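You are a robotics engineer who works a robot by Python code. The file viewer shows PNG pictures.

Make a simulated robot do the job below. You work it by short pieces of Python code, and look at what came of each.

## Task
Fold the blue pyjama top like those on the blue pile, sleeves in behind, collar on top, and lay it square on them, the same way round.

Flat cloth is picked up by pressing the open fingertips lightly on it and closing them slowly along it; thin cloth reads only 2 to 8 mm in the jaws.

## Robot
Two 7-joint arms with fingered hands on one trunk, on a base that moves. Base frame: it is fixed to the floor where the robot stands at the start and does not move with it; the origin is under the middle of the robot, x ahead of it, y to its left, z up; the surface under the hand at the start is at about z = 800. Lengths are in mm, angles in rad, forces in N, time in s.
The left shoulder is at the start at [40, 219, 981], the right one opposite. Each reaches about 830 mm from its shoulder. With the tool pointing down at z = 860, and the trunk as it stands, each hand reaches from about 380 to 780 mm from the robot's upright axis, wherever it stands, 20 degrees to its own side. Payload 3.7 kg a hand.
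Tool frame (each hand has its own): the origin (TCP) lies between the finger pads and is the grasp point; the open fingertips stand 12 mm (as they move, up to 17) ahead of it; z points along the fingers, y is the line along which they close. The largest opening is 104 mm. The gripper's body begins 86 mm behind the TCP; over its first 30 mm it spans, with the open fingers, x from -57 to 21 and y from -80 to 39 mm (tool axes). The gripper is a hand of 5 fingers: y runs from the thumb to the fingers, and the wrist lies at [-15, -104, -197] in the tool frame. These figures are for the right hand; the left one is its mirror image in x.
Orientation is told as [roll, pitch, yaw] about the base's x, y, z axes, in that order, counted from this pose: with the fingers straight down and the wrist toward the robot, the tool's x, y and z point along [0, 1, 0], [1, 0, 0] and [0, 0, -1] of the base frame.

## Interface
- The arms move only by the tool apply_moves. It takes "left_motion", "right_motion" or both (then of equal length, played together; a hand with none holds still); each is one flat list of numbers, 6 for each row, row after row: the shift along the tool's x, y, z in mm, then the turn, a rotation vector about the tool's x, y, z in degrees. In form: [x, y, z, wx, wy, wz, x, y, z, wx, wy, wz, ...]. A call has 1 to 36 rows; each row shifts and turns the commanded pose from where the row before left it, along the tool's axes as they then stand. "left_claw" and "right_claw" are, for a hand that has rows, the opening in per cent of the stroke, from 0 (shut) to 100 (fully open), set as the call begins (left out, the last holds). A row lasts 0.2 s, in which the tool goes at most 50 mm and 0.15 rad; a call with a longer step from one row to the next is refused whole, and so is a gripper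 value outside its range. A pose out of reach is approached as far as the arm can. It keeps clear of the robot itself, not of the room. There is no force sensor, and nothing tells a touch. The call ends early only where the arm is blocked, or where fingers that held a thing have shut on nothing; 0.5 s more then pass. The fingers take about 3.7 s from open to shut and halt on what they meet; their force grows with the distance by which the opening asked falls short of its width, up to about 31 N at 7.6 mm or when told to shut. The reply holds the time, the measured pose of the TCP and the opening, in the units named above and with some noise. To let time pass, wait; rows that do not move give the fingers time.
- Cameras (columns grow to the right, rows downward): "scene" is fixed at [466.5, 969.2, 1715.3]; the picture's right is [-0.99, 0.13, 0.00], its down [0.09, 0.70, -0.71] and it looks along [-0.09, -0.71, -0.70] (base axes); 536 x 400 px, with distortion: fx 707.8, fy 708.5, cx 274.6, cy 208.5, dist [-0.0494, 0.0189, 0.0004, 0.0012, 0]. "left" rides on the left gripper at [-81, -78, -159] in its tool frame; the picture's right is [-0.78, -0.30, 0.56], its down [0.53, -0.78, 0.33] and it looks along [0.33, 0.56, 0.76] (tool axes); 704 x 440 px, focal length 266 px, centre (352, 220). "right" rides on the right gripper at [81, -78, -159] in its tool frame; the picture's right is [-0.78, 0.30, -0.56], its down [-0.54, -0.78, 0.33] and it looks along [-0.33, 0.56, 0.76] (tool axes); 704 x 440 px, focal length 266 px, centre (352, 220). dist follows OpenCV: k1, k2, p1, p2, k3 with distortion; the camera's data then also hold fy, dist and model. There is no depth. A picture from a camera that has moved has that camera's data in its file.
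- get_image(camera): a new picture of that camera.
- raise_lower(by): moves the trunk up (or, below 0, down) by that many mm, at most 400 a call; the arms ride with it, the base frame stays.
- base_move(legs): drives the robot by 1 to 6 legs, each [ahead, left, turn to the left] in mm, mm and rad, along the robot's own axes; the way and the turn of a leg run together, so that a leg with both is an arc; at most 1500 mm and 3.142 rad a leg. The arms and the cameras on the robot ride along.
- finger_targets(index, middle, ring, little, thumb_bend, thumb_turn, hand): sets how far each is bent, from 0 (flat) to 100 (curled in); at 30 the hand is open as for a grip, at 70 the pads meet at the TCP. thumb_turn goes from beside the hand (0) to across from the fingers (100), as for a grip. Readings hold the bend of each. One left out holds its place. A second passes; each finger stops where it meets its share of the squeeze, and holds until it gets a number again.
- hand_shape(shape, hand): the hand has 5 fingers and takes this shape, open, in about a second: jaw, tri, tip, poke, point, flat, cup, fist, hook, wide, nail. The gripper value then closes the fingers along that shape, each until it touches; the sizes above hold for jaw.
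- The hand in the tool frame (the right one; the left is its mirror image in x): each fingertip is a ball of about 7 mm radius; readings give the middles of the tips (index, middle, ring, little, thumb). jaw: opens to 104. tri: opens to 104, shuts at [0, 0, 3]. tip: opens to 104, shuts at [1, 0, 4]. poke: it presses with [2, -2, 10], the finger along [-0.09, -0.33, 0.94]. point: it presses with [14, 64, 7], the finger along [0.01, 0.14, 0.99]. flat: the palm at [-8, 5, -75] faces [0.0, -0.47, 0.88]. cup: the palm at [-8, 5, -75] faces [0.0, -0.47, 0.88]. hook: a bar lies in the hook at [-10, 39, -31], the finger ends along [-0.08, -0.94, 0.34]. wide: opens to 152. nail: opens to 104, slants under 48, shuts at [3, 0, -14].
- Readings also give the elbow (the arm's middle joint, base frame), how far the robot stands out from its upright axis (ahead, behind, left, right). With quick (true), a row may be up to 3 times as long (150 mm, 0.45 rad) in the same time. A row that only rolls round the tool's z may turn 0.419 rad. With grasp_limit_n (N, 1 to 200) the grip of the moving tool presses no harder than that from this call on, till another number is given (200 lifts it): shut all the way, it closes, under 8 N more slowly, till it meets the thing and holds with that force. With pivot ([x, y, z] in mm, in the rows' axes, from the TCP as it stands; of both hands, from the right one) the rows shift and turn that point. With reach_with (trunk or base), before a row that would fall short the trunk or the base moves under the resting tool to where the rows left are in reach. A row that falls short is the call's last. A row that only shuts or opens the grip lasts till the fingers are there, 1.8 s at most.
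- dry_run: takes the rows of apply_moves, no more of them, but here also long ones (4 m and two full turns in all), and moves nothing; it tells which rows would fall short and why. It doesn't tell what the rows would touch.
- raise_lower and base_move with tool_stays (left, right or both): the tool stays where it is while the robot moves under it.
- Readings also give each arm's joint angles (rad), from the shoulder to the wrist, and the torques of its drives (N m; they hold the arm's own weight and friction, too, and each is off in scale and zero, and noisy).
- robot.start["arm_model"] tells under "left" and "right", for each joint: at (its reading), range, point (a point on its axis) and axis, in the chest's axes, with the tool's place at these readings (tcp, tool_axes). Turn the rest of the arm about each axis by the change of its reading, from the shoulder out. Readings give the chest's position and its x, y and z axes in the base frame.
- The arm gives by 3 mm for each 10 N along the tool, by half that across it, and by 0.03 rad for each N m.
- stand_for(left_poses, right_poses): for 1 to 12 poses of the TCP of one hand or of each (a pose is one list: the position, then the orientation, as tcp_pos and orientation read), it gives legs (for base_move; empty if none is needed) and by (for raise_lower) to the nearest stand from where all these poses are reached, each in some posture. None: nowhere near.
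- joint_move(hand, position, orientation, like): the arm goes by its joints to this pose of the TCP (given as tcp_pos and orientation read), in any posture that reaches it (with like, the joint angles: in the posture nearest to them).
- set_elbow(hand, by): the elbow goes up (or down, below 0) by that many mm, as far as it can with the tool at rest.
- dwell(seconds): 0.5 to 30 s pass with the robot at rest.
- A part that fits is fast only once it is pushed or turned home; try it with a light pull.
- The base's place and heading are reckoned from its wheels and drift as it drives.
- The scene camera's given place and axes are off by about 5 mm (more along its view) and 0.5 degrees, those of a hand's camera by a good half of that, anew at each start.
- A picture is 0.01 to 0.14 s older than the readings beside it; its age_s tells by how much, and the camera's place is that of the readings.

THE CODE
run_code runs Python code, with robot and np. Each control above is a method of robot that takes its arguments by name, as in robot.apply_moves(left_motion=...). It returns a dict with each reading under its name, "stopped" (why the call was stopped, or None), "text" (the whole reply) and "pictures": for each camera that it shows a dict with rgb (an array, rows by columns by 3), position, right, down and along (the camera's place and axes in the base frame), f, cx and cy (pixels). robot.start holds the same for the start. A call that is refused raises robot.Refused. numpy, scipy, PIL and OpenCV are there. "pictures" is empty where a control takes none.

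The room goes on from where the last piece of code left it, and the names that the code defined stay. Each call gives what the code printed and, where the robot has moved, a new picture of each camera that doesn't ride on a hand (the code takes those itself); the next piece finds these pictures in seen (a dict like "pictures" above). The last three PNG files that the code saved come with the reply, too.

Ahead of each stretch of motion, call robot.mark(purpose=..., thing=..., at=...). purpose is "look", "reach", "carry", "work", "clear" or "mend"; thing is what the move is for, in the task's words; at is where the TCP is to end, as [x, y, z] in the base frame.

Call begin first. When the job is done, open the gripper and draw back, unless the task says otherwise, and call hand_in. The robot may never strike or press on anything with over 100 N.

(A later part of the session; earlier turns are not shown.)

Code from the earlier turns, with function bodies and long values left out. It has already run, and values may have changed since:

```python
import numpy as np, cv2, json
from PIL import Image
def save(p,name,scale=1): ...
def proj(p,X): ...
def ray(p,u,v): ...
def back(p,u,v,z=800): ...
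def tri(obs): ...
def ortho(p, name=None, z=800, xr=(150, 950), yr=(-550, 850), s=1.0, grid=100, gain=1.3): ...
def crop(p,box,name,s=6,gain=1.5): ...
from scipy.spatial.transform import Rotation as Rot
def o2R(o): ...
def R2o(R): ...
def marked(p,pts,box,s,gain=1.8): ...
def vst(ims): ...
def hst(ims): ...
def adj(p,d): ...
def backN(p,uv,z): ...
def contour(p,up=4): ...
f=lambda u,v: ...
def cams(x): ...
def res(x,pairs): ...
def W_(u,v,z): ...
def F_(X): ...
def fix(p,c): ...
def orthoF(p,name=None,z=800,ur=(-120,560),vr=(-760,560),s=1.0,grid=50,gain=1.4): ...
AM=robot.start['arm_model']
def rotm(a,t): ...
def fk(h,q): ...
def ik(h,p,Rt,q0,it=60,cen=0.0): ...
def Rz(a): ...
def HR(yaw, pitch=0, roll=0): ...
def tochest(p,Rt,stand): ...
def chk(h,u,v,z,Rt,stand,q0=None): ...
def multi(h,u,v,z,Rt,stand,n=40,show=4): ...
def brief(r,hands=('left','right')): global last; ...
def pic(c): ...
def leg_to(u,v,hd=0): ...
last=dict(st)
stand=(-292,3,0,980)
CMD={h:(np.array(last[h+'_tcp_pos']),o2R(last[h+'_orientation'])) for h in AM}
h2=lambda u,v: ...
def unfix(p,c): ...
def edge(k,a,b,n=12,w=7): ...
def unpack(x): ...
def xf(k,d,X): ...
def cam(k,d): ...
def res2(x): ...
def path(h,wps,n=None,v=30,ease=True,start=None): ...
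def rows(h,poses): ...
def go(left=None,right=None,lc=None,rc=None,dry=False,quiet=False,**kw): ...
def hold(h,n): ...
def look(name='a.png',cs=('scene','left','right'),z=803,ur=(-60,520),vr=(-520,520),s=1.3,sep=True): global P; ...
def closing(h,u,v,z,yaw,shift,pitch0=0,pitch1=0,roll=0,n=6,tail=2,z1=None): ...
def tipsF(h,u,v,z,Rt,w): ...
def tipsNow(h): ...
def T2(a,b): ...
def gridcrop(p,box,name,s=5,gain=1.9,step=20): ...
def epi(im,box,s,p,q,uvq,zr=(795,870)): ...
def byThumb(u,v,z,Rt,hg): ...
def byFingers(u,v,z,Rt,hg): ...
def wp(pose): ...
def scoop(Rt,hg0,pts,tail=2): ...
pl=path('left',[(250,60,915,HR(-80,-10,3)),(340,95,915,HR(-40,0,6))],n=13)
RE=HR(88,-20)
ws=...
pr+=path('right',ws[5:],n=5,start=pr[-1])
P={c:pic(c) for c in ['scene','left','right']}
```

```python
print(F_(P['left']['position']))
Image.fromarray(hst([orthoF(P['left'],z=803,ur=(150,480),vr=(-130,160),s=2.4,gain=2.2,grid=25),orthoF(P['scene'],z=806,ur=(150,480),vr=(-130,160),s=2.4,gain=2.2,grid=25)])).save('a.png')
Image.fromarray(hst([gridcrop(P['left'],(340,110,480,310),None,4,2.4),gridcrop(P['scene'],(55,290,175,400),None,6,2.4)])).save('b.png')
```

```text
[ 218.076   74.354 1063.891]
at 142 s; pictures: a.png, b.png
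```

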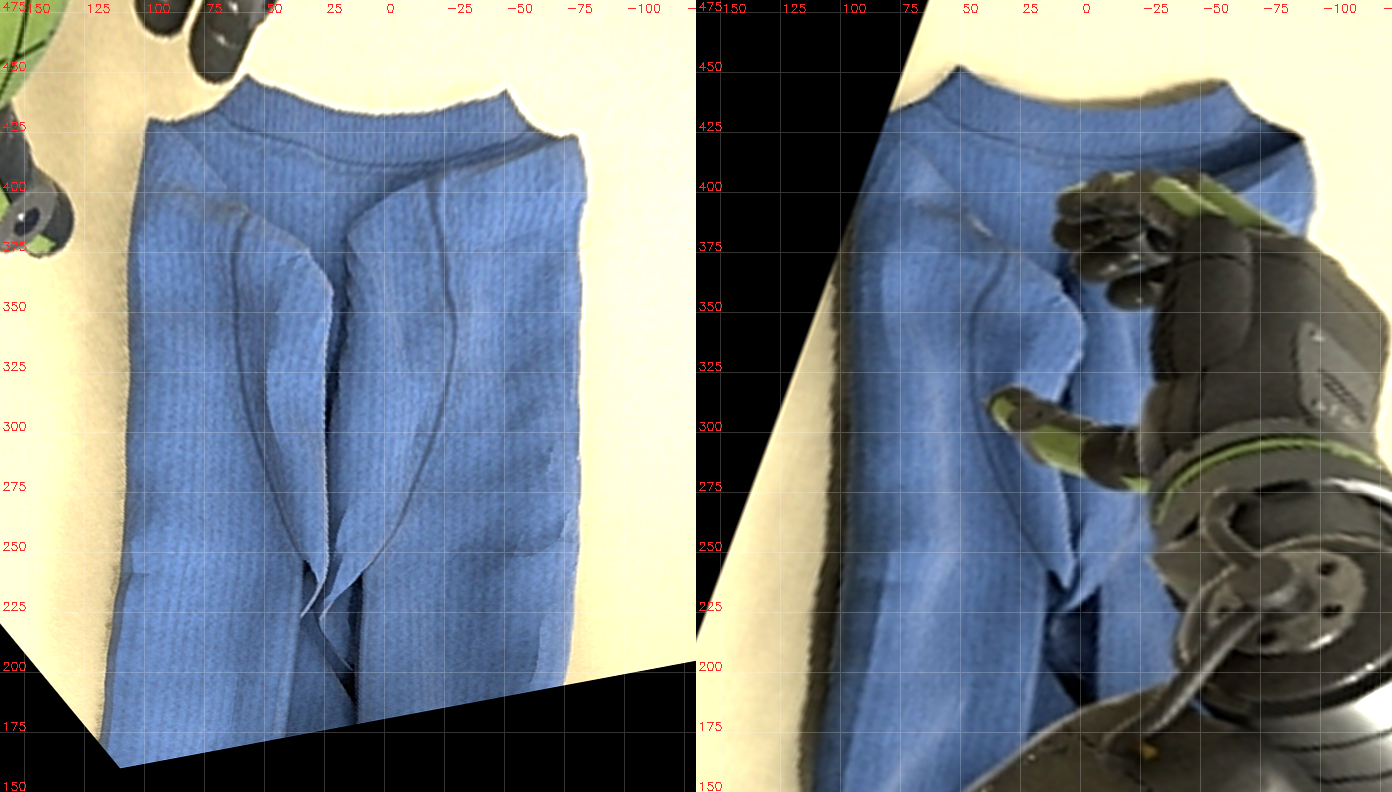

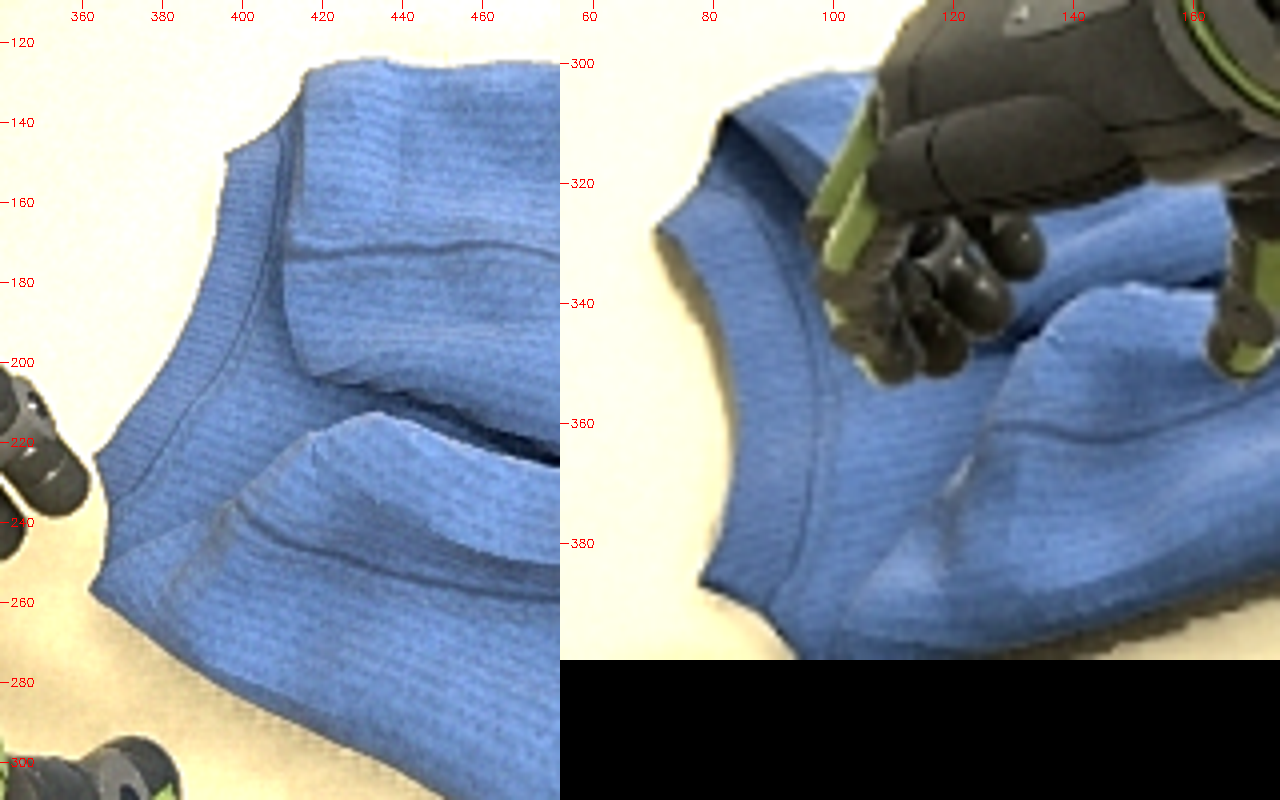

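```python
RF=HR(7,5,8); LF=HR(-13,5,-8)
for h,a in [('right',(417,-62,815,RF)),('left',(405,80,811,LF))]: print(chk(h,*a,stand,last[h+'_joint angles']))
st2=(-385,3,0,980)
for h,a in [('right',(41,-40,850,HR(12,-18,8))),('left',(61,101,850,HR(-18,-18,-8))),('right',(-10,-40,850,HR(12,12,8))),('right',(200,-50,840,HR(7,28,8))),('left',(210,90,840,HR(-13,28,-8)))]: print(chk(h,*a,st2,last[h+'_joint angles']))
def camF(u,v,z,Rt,h): return F_(W_(u,v,z)+Rt@np.array([81 if h=='right' else -81,-78,-159])).round()
print(camF(417,-62,815,RF,'right'),camF(405,80,811,LF,'left'))
robot.mark(purpose='reach',thing='both shoulders of the blue pyjama top',at=W_(417,-62,815).tolist())
pl=path('left',[(390,86,880,HR(-22,3,-4)),(405,81,846,LF)],n=10)
pr=path('right',[(220,-75,915,HR(40,-3,4)),(395,-66,885,HR(10,4,8)),(417,-62,850,RF)],n=17)
go(left=pl,right=pr,dry=True)
r=go(left=pl,right=pr,lc=50,rc=52)
P={c:pic(c) for c in ['scene','left','right']}
save(P['left'],'a.png',1.6); save(P['right'],'b.png',1.6)
Image.fromarray(hst([orthoF(P['left'],z=801,ur=(300,480),vr=(-20,130),s=4,gain=2.2,grid=25),orthoF(P['right'],z=806,ur=(300,480),vr=(-120,30),s=4,gain=2.2,grid=25)])).save('c.png')
```

```text
r (417,-62,815) err 0 q [ 1.55  0.08 -1.24  0.55  1.21 -1.15  0.37] margin 0.48 j1 elbow [ 358. -226.  979.] wrist [ 628. -119. 1017.]
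l (405,80,811) err 0 q [ 1.54  0.18 -1.3   0.68  1.33 -1.14  0.3 ] margin 0.58 j1 elbow [355. 256. 977.] wrist [ 622.  139. 1012.]
r (41,-40,850) err 0 q [ 1.54  0.67 -1.45  2.39  0.68 -1.49  1.58] margin 0.12 j3 elbow [ 301. -403.  975.] wrist [ 277. -112. 1002.]
l (61,101,850) err 0 q [ 1.48  0.96 -1.38  2.37  0.77 -1.18  1.29] margin 0.14 j3 elbow [237. 466. 967.] wrist [ 305.  182. 1002.]
r (-10,-40,850) err 0 q [ 1.81  0.63 -1.53  2.17  1.43 -1.39  1.41] margin 0.34 j3 elbow [ 301. -392. 1043.] wrist [ 325.  -99. 1061.]
r (200,-50,840) err 0 q [ 1.67  0.2  -1.46  0.87  1.59 -1.53  0.57] margin 0.48 j5 elbow [ 353. -264. 1012.] wrist [ 591.  -99. 1059.]
l (210,90,840) err 0 q [ 1.67  0.23 -1.46  0.8   1.62 -1.53  0.36] margin 0.47 j5 elbow [ 351.  271. 1013.] wrist [ 606.  132. 1059.]
[347. -13. 990.] [330.  39. 986.]
17 {'left': (np.float64(13.8), np.float64(0.079)), 'right': (np.float64(37.4), np.float64(0.104))} every row is in reach
left fingertips at the last pose, as now bent (base frame): [[648.0, 385.0, 841.0], [648.0, 402.0, 839.0], [650.0, 419.0, 840.0], [652.0, 436.0, 850.0], [590.0, 392.0, 846.0]]
right fingertips at the last pose, as now bent (base frame): [[685.0, 271.0, 845.0], [690.0, 255.0, 843.0], [696.0, 240.0, 845.0], [705.0, 225.0, 854.0], [632.0, 245.0, 851.0]]
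t 147.1 stopped None
  left uvz [406.3  80.9 846.1] rpy [ -8.1   4.9 -13.7] w 50.7 q [ 1.66  0.19 -1.46  0.68  1.5  -1.14  0.31] elbow [  63.  263. 1008.]
  right uvz [416.  -61.1 851.1] rpy [8.1 4.9 7.8] w 52.9 q [ 1.62  0.1  -1.27  0.59  1.27 -1.2   0.39] elbow [  66. -229. 1000.]
   off cmd [ 1.3 -0.1  0.1] tau [19.65, -0.43, 3.09, 0.47, 0.01, 0.77, -0.07] 
   tips [[-6.3, 33.9, 4.0], [11.9, 33.1, 3.6], [27.8, 32.9, 0.0], [42.6, 35.8, -12.4], [-0.5, -34.1, 2.9]] [50.0, 50.0, 50.0, 51.0, 51.0, 100.0]
   off cmd [-1.   0.9  1.1] tau [20.31, 0.95, 3.6, 2.44, 0.04, 0.35, -0.06] 
   tips [[5.7, 34.0, 4.6], [-10.5, 33.8, 4.1], [-26.7, 33.8, 0.5], [-42.2, 36.2, -11.7], [0.1, -35.6, 2.5]] [50.0, 49.0, 50.0, 49.0, 50.0, 100.0]
at 147 s; pictures: scene, a.png, b.png, c.png
```

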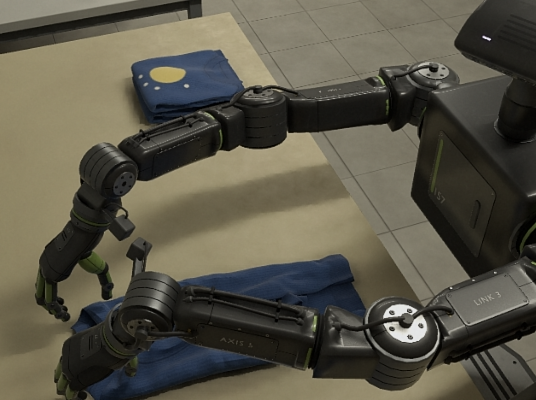

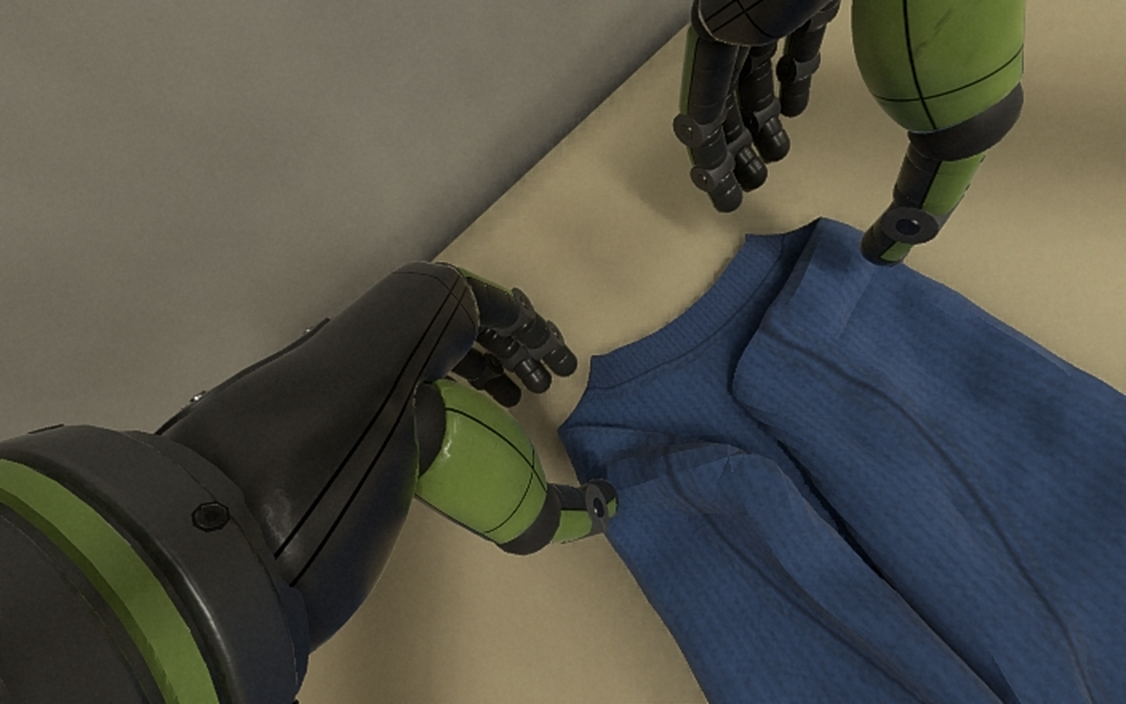

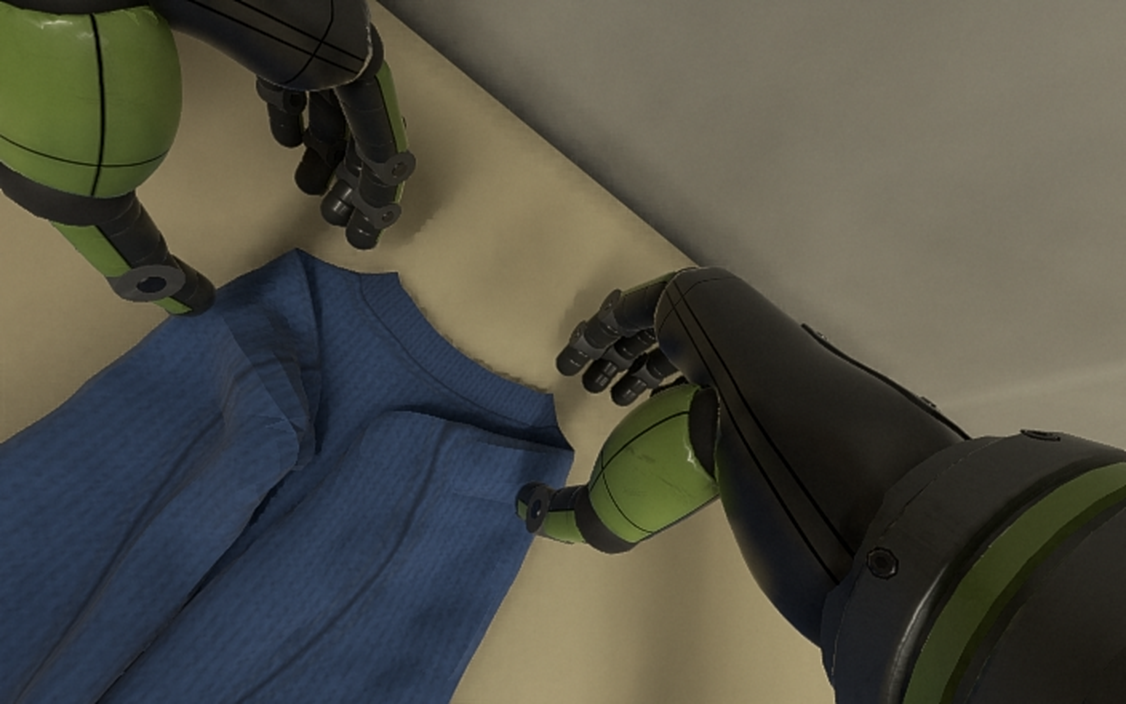

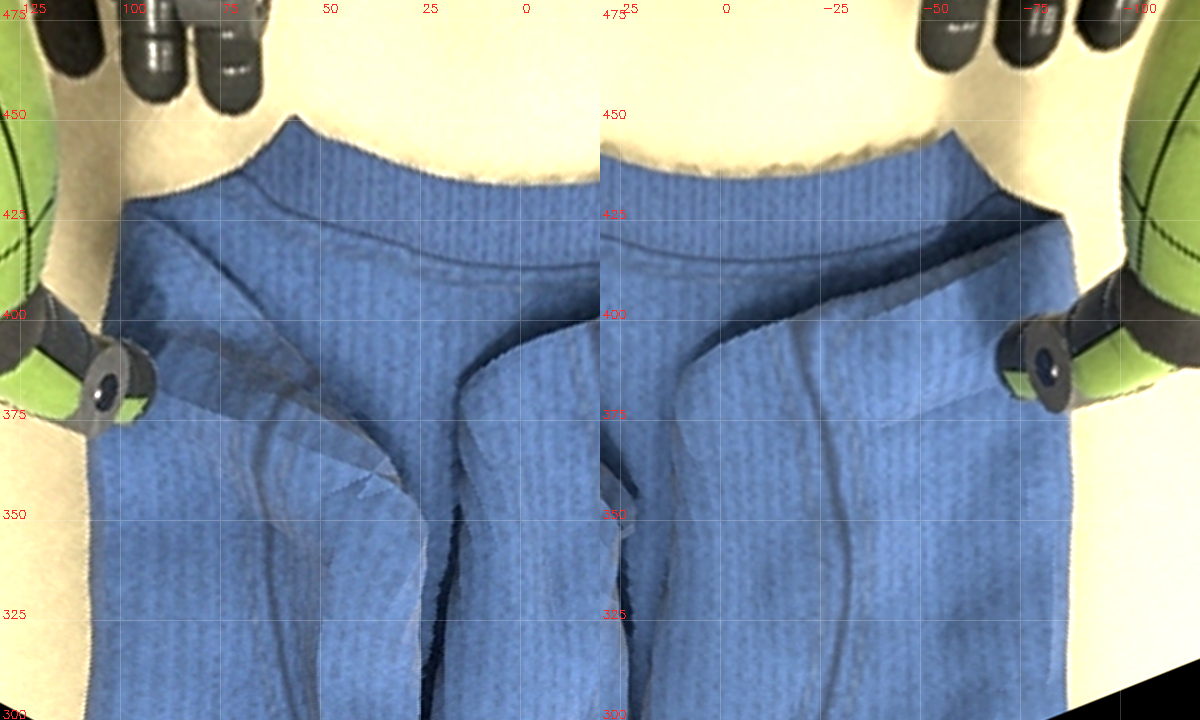

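```python
print(tipsF('right',417,-59,815,RF,53)); print(tipsF('left',408,78,811,LF,51))
r=go(left=path('left',[(408,78,809.5,LF)],n=5),right=path('right',[(417,-59,814.5,RF)],n=5))
print(tipsNow('left'),tipsNow('right'))
P={c:pic(c) for c in ['left','right']}
Image.fromarray(hst([marked(P['left'],[],(284,200,444,360),4,2.2),marked(P['right'],[],(260,200,420,360),4,2.2)])).save('a.png')
```

```text
[[448.9 -48.1 801.8]
 [451.  -64.8 799.4]
 [454.3 -80.9 801.1]
 [459.5 -97.9 810.7]
 [383.1 -63.1 807.7]]
[[437.6  64.1 797.9]
 [441.4  80.5 795.5]
 [446.4  96.1 797.2]
 [453.3 112.5 806.8]
 [375.7  85.4 803.6]]
t 148.6 stopped None
  left uvz [409.3  78.4 812.4] rpy [ -8.1   4.6 -13.7] w 50.7 q [ 1.61  0.19 -1.5   0.68  1.5  -1.07  0.32] elbow [ 65. 262. 994.]
  right uvz [415.7 -58.4 816.9] rpy [8.1 4.8 7.8] w 52.9 q [ 1.55  0.11 -1.28  0.63  1.24 -1.15  0.42] elbow [  68. -233.  981.]
   off cmd [1.3 0.4 2.9] tau [17.15, -1.03, 2.42, 0.6, 0.1, 0.4, 0.0] 
   tips [[-6.3, 33.9, 4.0], [10.8, 32.5, 3.9], [27.8, 32.9, 0.0], [42.6, 35.8, -12.4], [-0.5, -34.1, 2.9]] [50.0, 51.0, 50.0, 51.0, 51.0, 100.0]
   off cmd [-1.3  0.6  2.4] tau [18.75, 0.05, 3.51, 1.9, 0.21, 0.25, -0.14] 
   tips [[5.7, 34.0, 4.6], [-10.8, 32.8, 3.4], [-26.7, 33.8, 0.5], [-42.2, 36.2, -11.7], [0.1, -35.6, 2.5]] [50.0, 50.0, 50.0, 49.0, 50.0, 100.0]
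[[440.3  63.9 799.6]
 [442.8  80.7 797.4]
 [447.4  97.5 798.9]
 [454.8 112.5 808.8]
 [375.8  85.6 805.3]] [[448.1 -47.6 803.3]
 [449.1 -64.1 802.3]
 [452.3 -80.  802.8]
 [457.8 -96.5 812.5]
 [380.3 -62.8 810.4]]
at 149 s; pictures: scene, a.png
```

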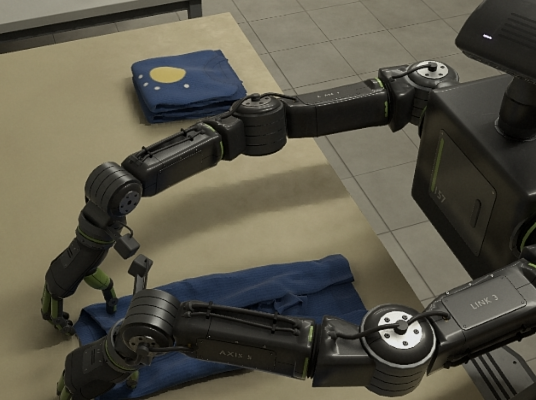

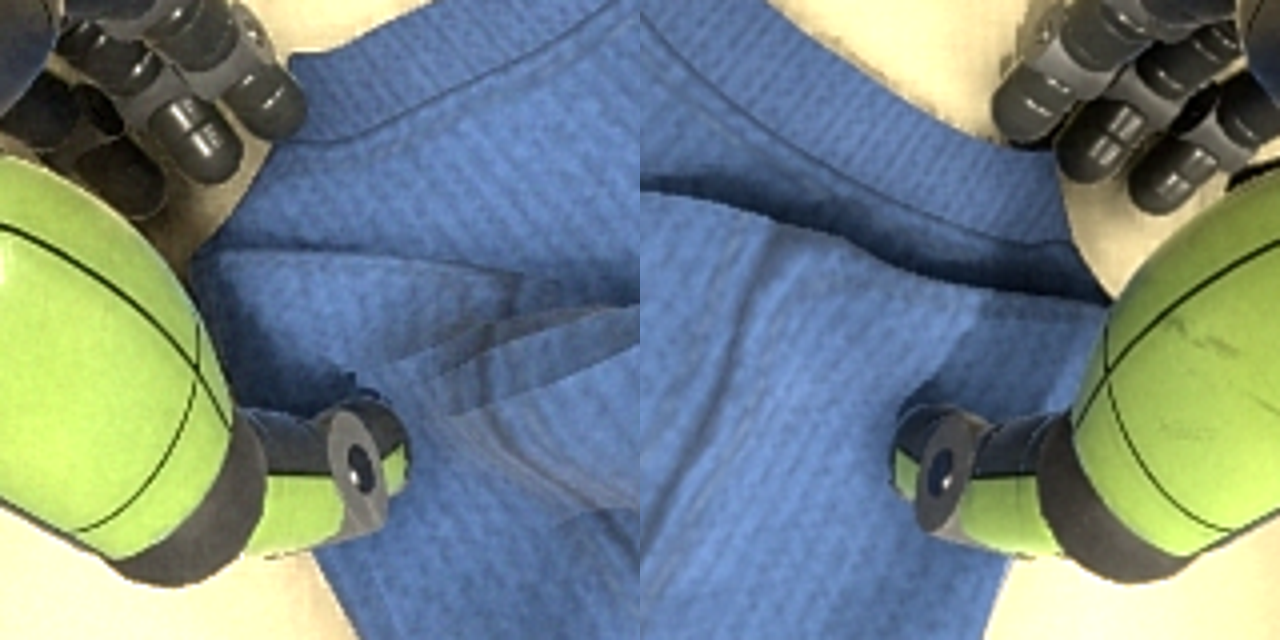

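```python
r=go(left=closing('left',408,78,809.3,-13,-20,4,2,-8,n=9,tail=2),right=closing('right',417,-59,813.8,7,-21,4,2,8,n=9,tail=2),lc=0,rc=0)
P={c:pic(c) for c in ['scene','left','right']}
Image.fromarray(hst([marked(P['left'],[],(300,100,600,380),2,2.2),marked(P['right'],[],(100,100,400,380),2,2.2)])).save('a.png')
Image.fromarray(hst([marked(P['left'],[],(320,210,450,340),5,2.2),marked(P['right'],[],(254,210,384,340),5,2.2)])).save('b.png')
```

```text
t 151.2 stopped None
  left uvz [389.8  82.3 811.5] rpy [ -7.8   1.9 -13.5] w 0.0 q [ 1.61  0.33 -1.53  0.97  1.42 -1.02  0.49] elbow [ 56. 306. 992.]
  right uvz [394.5 -61.2 816.6] rpy [7.8 2.4 7.5] w 0.0 q [ 1.54  0.26 -1.36  0.94  1.21 -1.14  0.61] elbow [  62. -278.  975.]
   off cmd [ 1.3 -0.2  2.2] tau [16.26, 0.37, 2.88, 0.33, -0.23, 0.25, -0.09] 
   tips [[-7.4, 5.0, 4.8], [11.2, 3.9, 4.5], [27.1, -0.6, -0.1], [42.5, 1.3, -12.4], [-0.9, -13.0, 4.2]] [69.0, 70.0, 72.0, 72.0, 70.0, 100.0]
   off cmd [-1.6  0.4  2.8] tau [17.41, 0.54, 4.28, 1.39, -0.08, -0.02, -0.18] 
   tips [[5.8, 5.1, 5.5], [-12.8, 3.9, 4.8], [-26.5, 1.9, -0.7], [-41.5, 1.2, -12.4], [0.2, -12.5, 3.6]] [68.0, 70.0, 71.0, 72.0, 70.0, 100.0]
at 152 s; pictures: scene, a.png, b.png
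```

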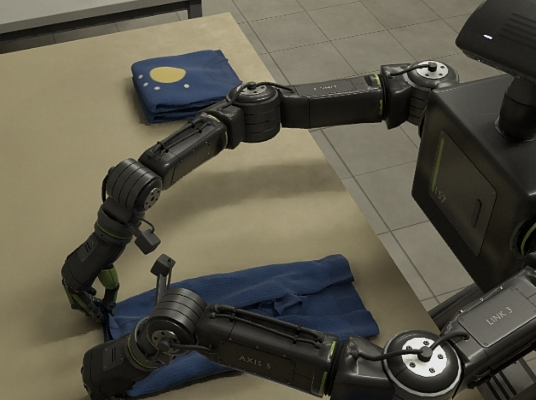

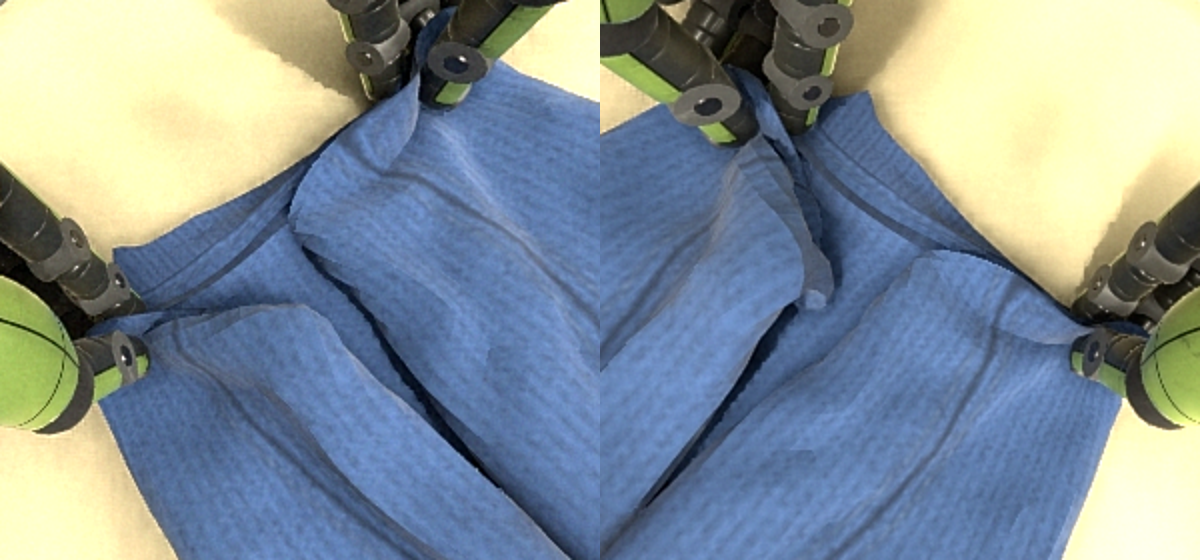

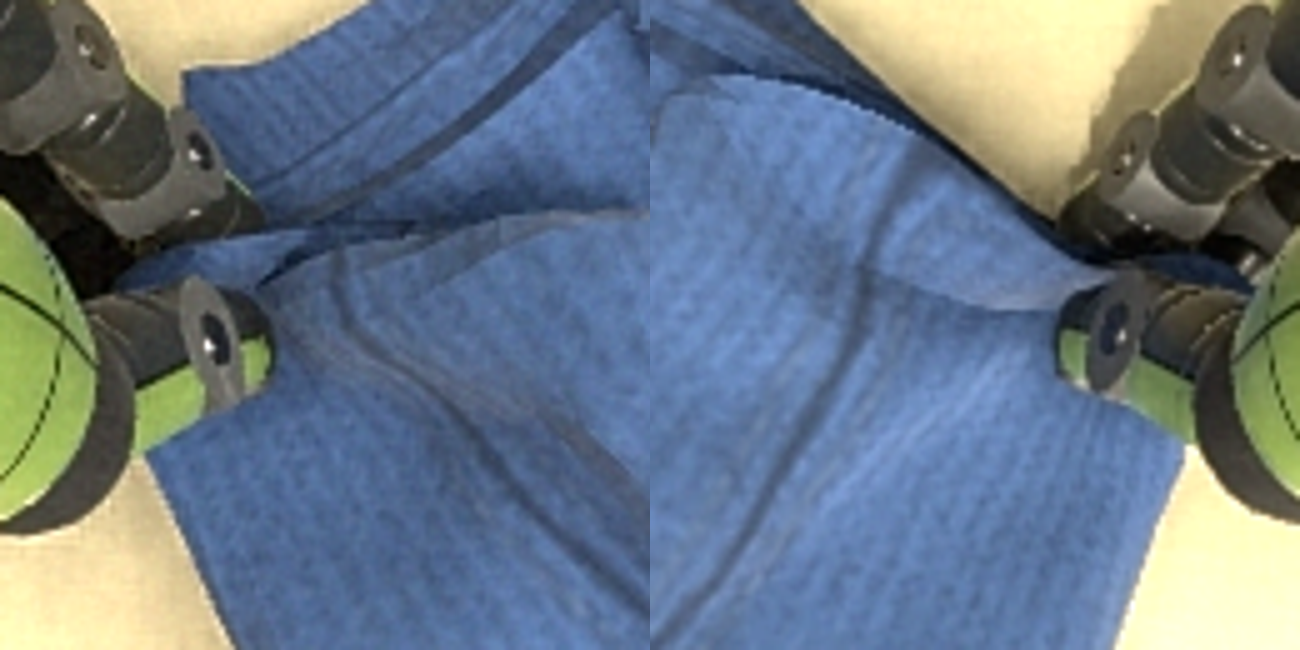

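```python
robot.mark(purpose='work',thing='blue pyjama top, folded in half with the collar to the hem',at=W_(42,-40,850).tolist())
pr=path('right',[(378,-60,880,HR(8,0,8)),(335,-58,938,HR(9,-5,8)),(272,-53,972,HR(10,-10,8))],n=12)
pl=path('left',[(374,84,876,HR(-14,0,-8)),(333,86,933,HR(-15,-5,-8)),(274,91,966,HR(-16,-10,-8))],n=12)
go(left=pl,right=pr,dry=True)
r=go(left=pl,right=pr)
P={c:pic(c) for c in ['scene','left','right']}
crop(P['scene'],(50,130,450,400),'a.png',3,2.2); save(P['left'],'b.png',1.6); save(P['right'],'c.png',1.6)
```

```text
12 {'left': (np.float64(26.1), np.float64(0.031)), 'right': (np.float64(27.0), np.float64(0.031))} every row is in reach
left fingertips at the last pose, as now bent (base frame): [[496.0, 366.0, 964.0], [496.0, 382.0, 961.0], [491.0, 401.0, 963.0], [491.0, 418.0, 973.0], [481.0, 372.0, 963.0]]
right fingertips at the last pose, as now bent (base frame): [[520.0, 242.0, 971.0], [526.0, 224.0, 968.0], [526.0, 207.0, 969.0], [534.0, 192.0, 979.0], [510.0, 231.0, 968.0]]
t 155.3 stopped None
  left uvz [275.3  91.5 966.5] rpy [ -8.2  -9.7 -14.7] w 0.0 q [ 1.88  0.67 -1.48  1.68  1.34 -1.16  0.88] elbow [  -3.  403. 1063.]
  right uvz [271.3 -53.2 973.7] rpy [ 8.3 -9.6  8.5] w 0.0 q [ 1.75  0.54 -1.26  1.68  1.15 -1.4   1.03] elbow [  26. -362. 1036.]
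   off cmd [1.3 0.5 0.5] tau [14.98, -1.23, 4.85, -1.52, -0.42, 0.65, -0.11] 
   tips [[-7.0, 7.8, 5.6], [9.5, 4.9, 4.5], [27.1, -0.6, -0.1], [42.5, 1.3, -12.4], [-2.0, -9.4, 2.7]] [66.0, 70.0, 72.0, 72.0, 70.0, 100.0]
   off cmd [-0.7 -0.2  1.7] tau [15.2, 0.01, 6.47, -0.41, -0.42, 0.19, -0.14] 
   tips [[6.7, 7.1, 4.7], [-13.2, 3.9, 4.9], [-27.4, -1.1, 0.0], [-43.4, 2.5, -11.8], [0.8, -8.2, 3.9]] [65.0, 70.0, 72.0, 72.0, 70.0, 100.0]
at 156 s; pictures: scene, a.png, b.png, c.png
```

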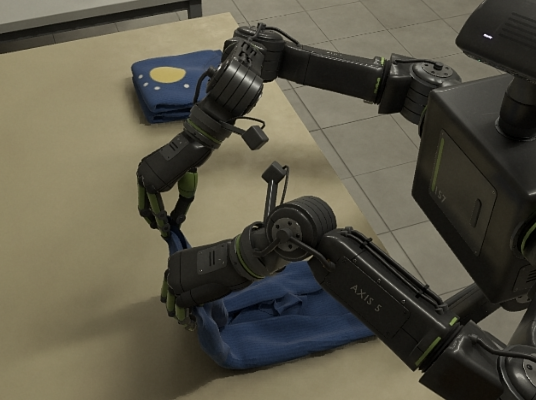

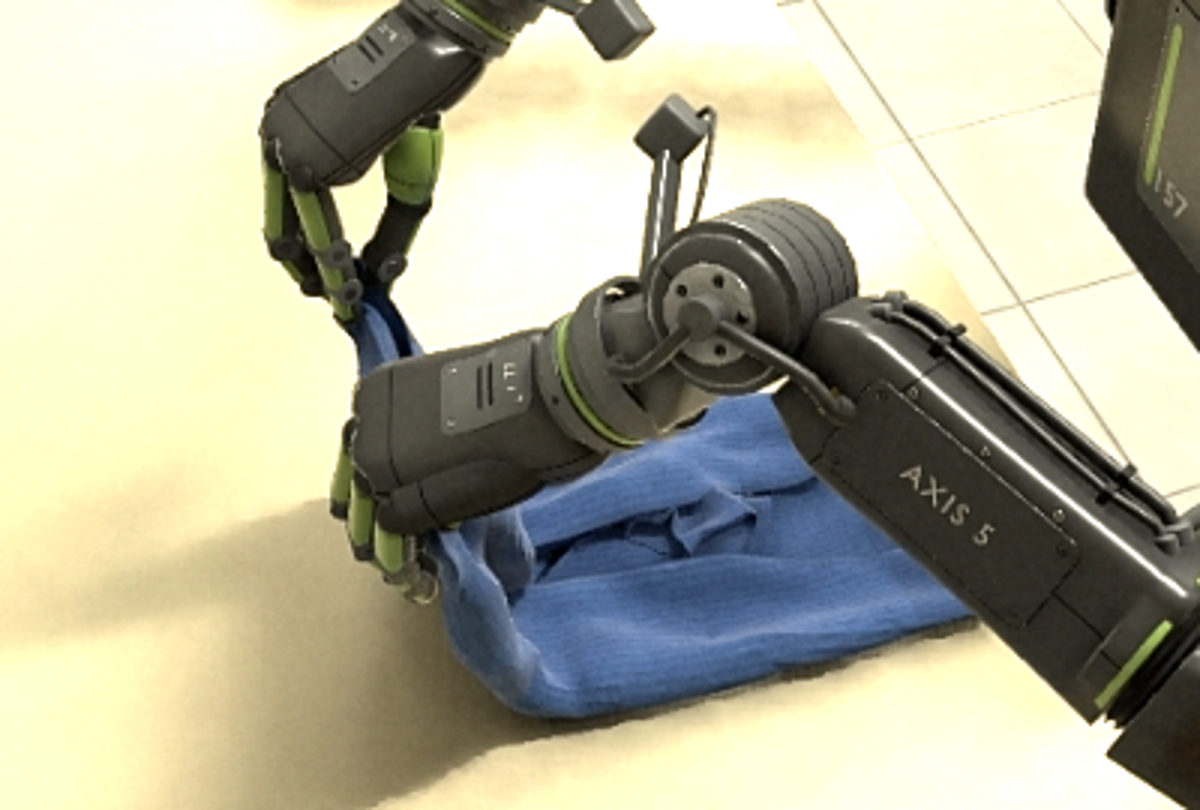

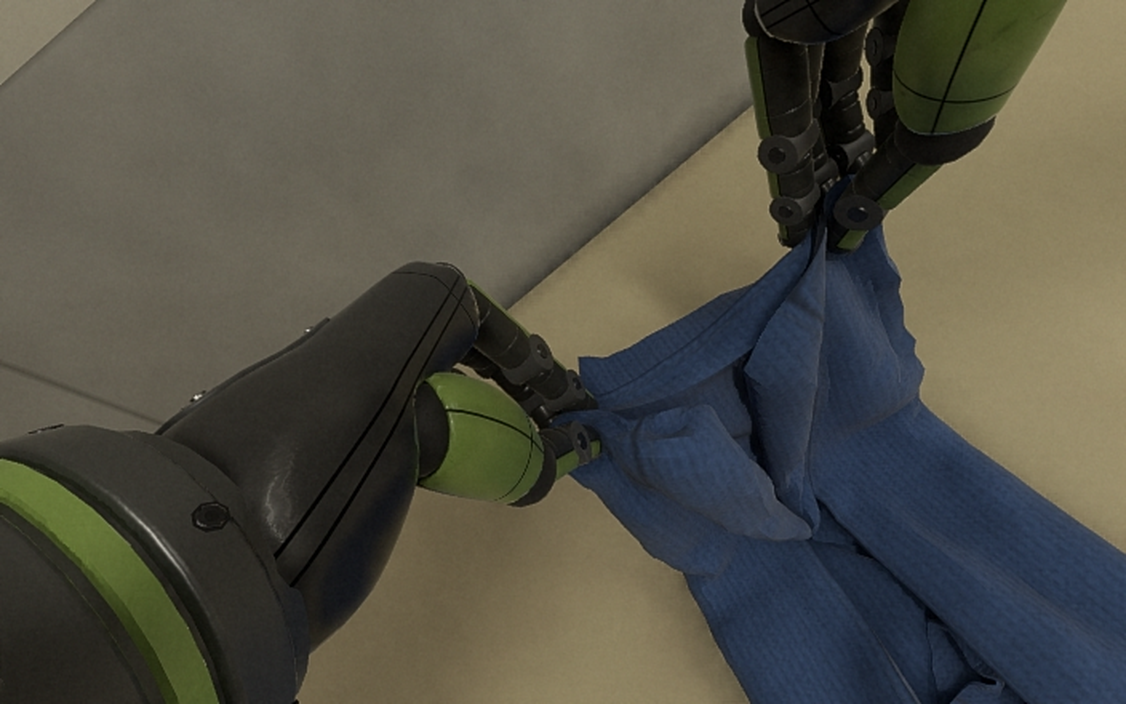

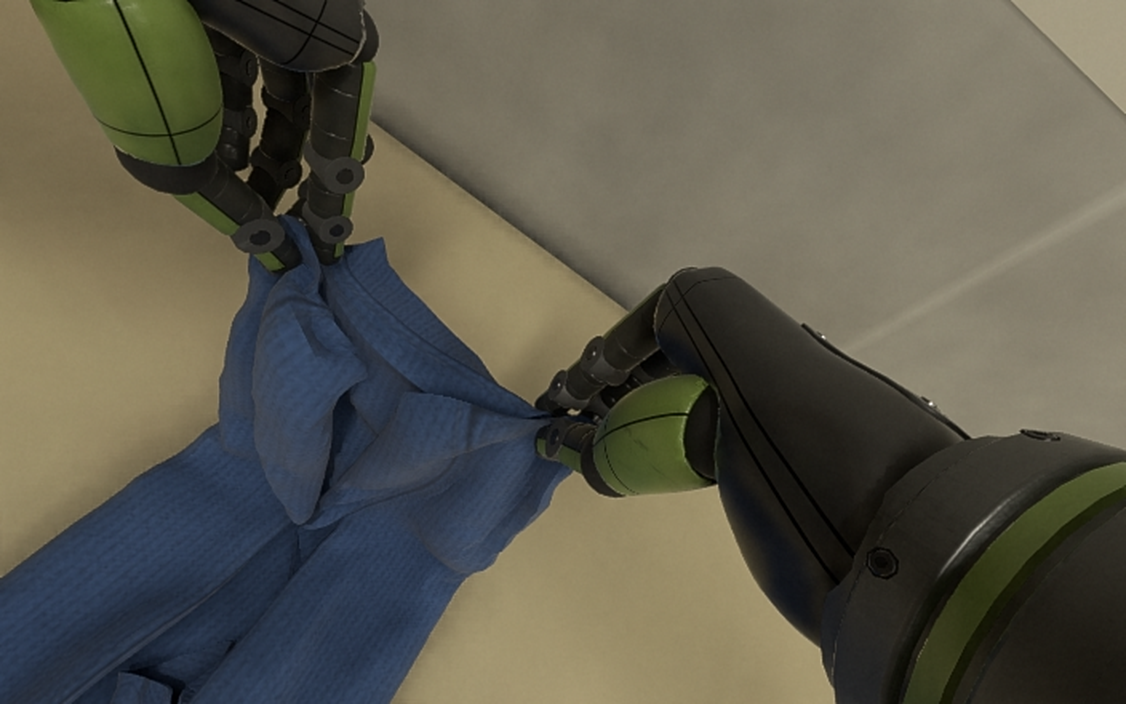

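```python
def basemove(legs):
    old={h:(np.array(last[h+'_tcp_pos']),o2R(last[h+'_orientation'])) for h in AM}
    r=robot.base_move(legs=legs); brief(r); print(r['robot x, y, heading'],F_(np.array(r['chest position'])).round())
    A=np.array([old[h][0] for h in AM]); B=np.array([r[h+'_tcp_pos'] for h in AM])
    da=np.mean([Rot.from_matrix(o2R(r[h+'_orientation'])@old[h][1].T).as_rotvec()[2] for h in AM]); Rd=rotm([0,0,1],da)
    t=B.mean(0)-Rd@A.mean(0); t[2]=0
    for h in AM: CMD[h]=(Rd@CMD[h][0]+t,Rd@CMD[h][1])
    return r
r=basemove([[-95,0,0]])
P={c:pic(c) for c in ['scene','left','right']}
crop(P['scene'],(50,130,450,400),'a.png',3,2.2); save(P['left'],'b.png',1.6); save(P['right'],'c.png',1.6)
```

```text
t 157.4 stopped None
  left uvz [180.3  90.1 966.3] rpy [ -8.1 -10.  -14.7] w 0.0 q [ 1.88  0.67 -1.48  1.69  1.34 -1.16  0.89] elbow [ -97.  403. 1062.]
  right uvz [176.4 -54.  973.7] rpy [ 8.2 -9.6  8.4] w 0.0 q [ 1.74  0.54 -1.26  1.68  1.15 -1.4   1.03] elbow [ -68. -362. 1036.]
[-133.1, 143.5, 0.214] [-383.    3.  981.]
at 158 s; pictures: scene, a.png, b.png, c.png
```

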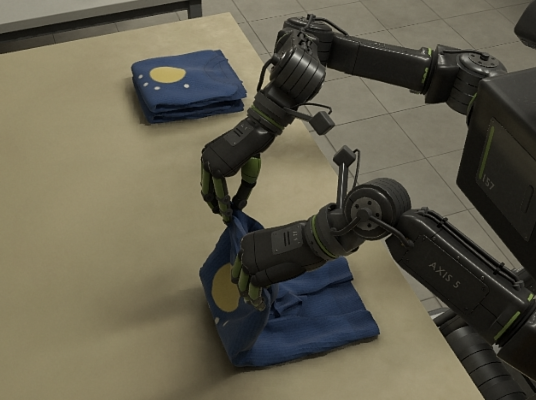

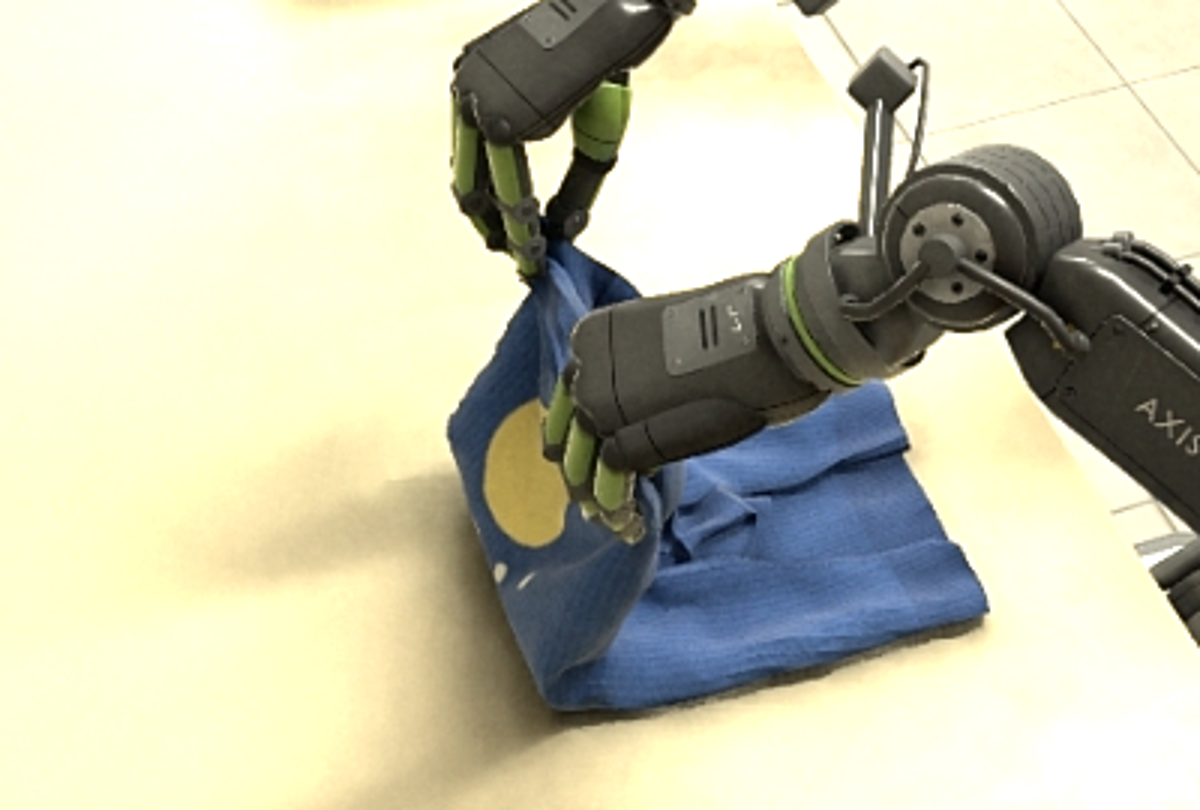

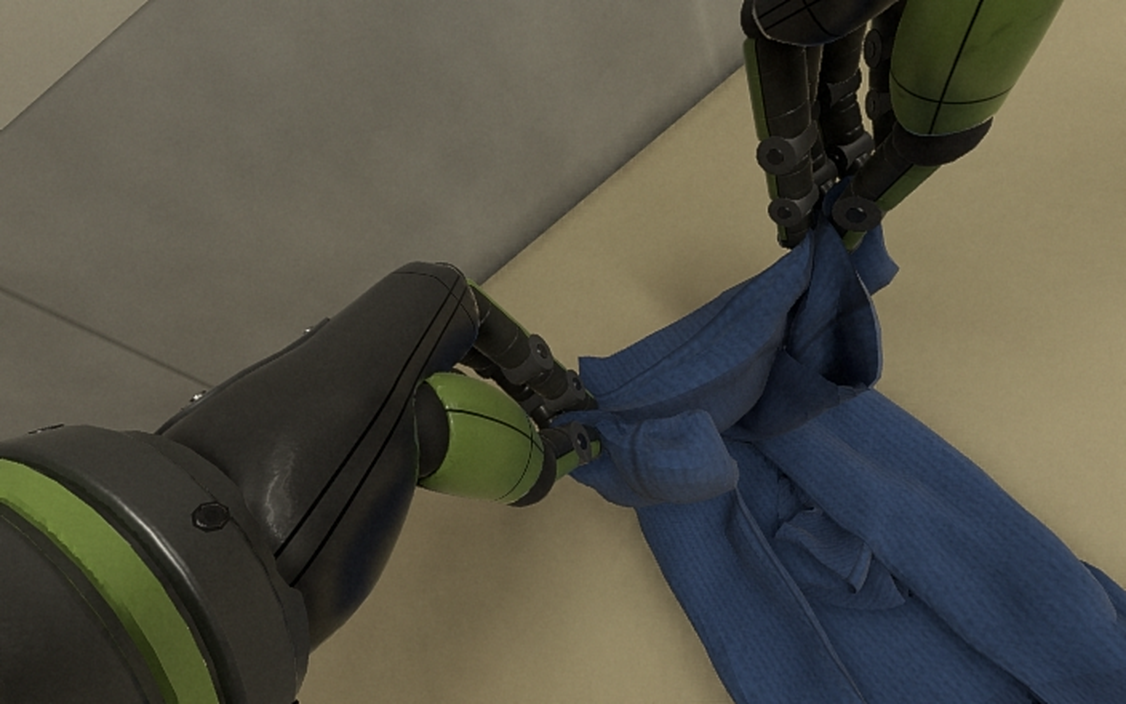

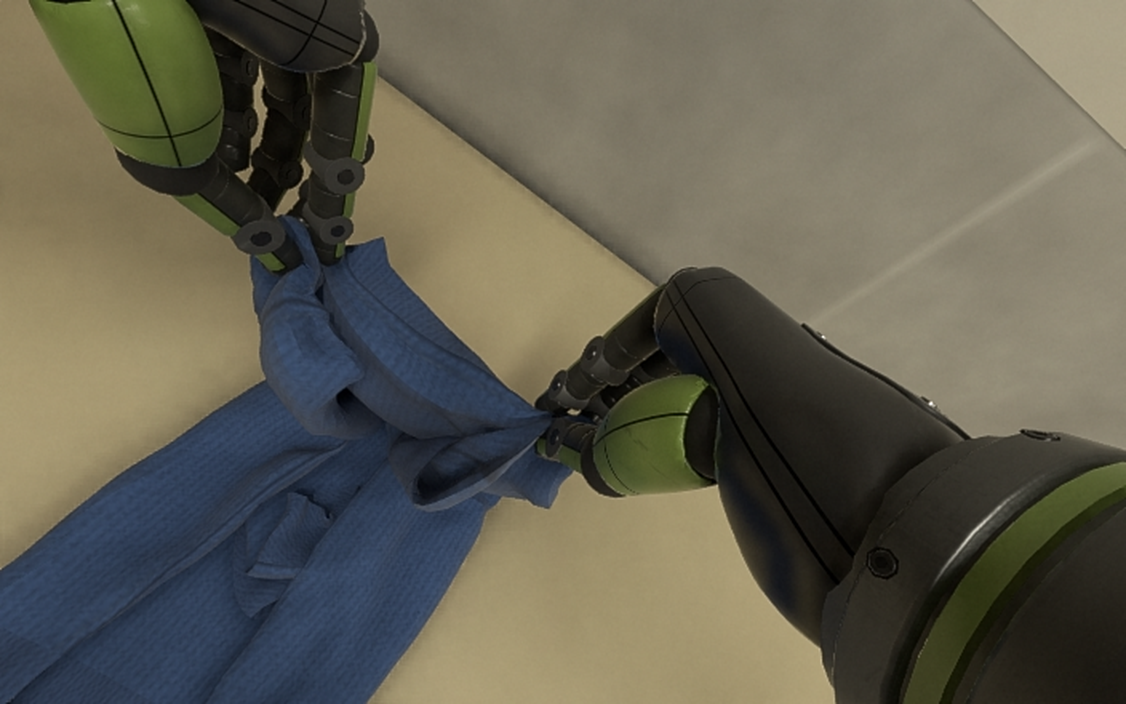

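```python
import inspect
print(last['text'])
ps=pic('scene'); pl=pic('left'); pr=pic('right')
```

```text
t: 157.4
left_tcp_pos: [397.5, 352.9, 966.3]
left_orientation: [-0.142, -0.175, -0.042]
left_width: 0.0
left_shape: jaw
left_bend: [66.0, 70.0, 72.0, 72.0, 70.0, 100.0]
left_fingertips: [[-7.0, 7.8, 5.6], [9.5, 4.9, 4.5], [27.1, -0.6, -0.1], [42.5, 1.3, -12.4], [-2.0, -9.4, 2.7]]
left_joint angles: [1.88, 0.67, -1.478, 1.686, 1.339, -1.157, 0.888]
left_joint torques: [14.62, -1.47, 4.73, -1.36, -0.41, 0.79, -0.09]
left_elbow: [60.0, 600.0, 1062.1]
right_tcp_pos: [424.4, 211.3, 973.7]
right_orientation: [0.143, -0.167, 0.361]
right_width: 0.0
right_shape: jaw
right_bend: [65.0, 70.0, 72.0, 72.0, 70.0, 100.0]
right_fingertips: [[6.7, 7.1, 4.7], [-13.2, 3.9, 4.9], [-27.4, -1.1, 0.0], [-43.4, 2.5, -11.8], [0.7, -6.5, 4.2]]
right_joint angles: [1.745, 0.538, -1.26, 1.679, 1.152, -1.395, 1.026]
right_joint torques: [14.9, 0.02, 6.31, -0.44, -0.5, 0.3, -0.15]
right_elbow: [251.0, -142.0, 1036.0]
trunk travel left (down, up): [-218.0, 254.0]
robot x, y, heading: [-133.1, 143.5, 0.214]
stands out: [610.0, 430.0, 470.0, 440.0]
chest position: [-134.5, 148.1, 980.6]
chest axes: [[0.9773, 0.2117, -0.0021], [-0.2117, 0.9773, -0.0003], [0.0019, 0.0007, 1.0]]
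at 158 s; pictures: none, as the robot has not moved
```

```python
gridcrop(ps,(150,80,536,330),'a.png',s=3,gain=1.5)
Image.fromarray(hst([np.clip(pl['rgb']*1.4,0,255).astype(np.uint8),np.clip(pr['rgb']*1.4,0,255).astype(np.uint8)])).save('b.png')
orthoF(ps,'c.png',z=803,ur=(-120,400),vr=(-800,300),s=1.2)
```

```text
at 158 s; pictures: a.png, b.png, c.png
```

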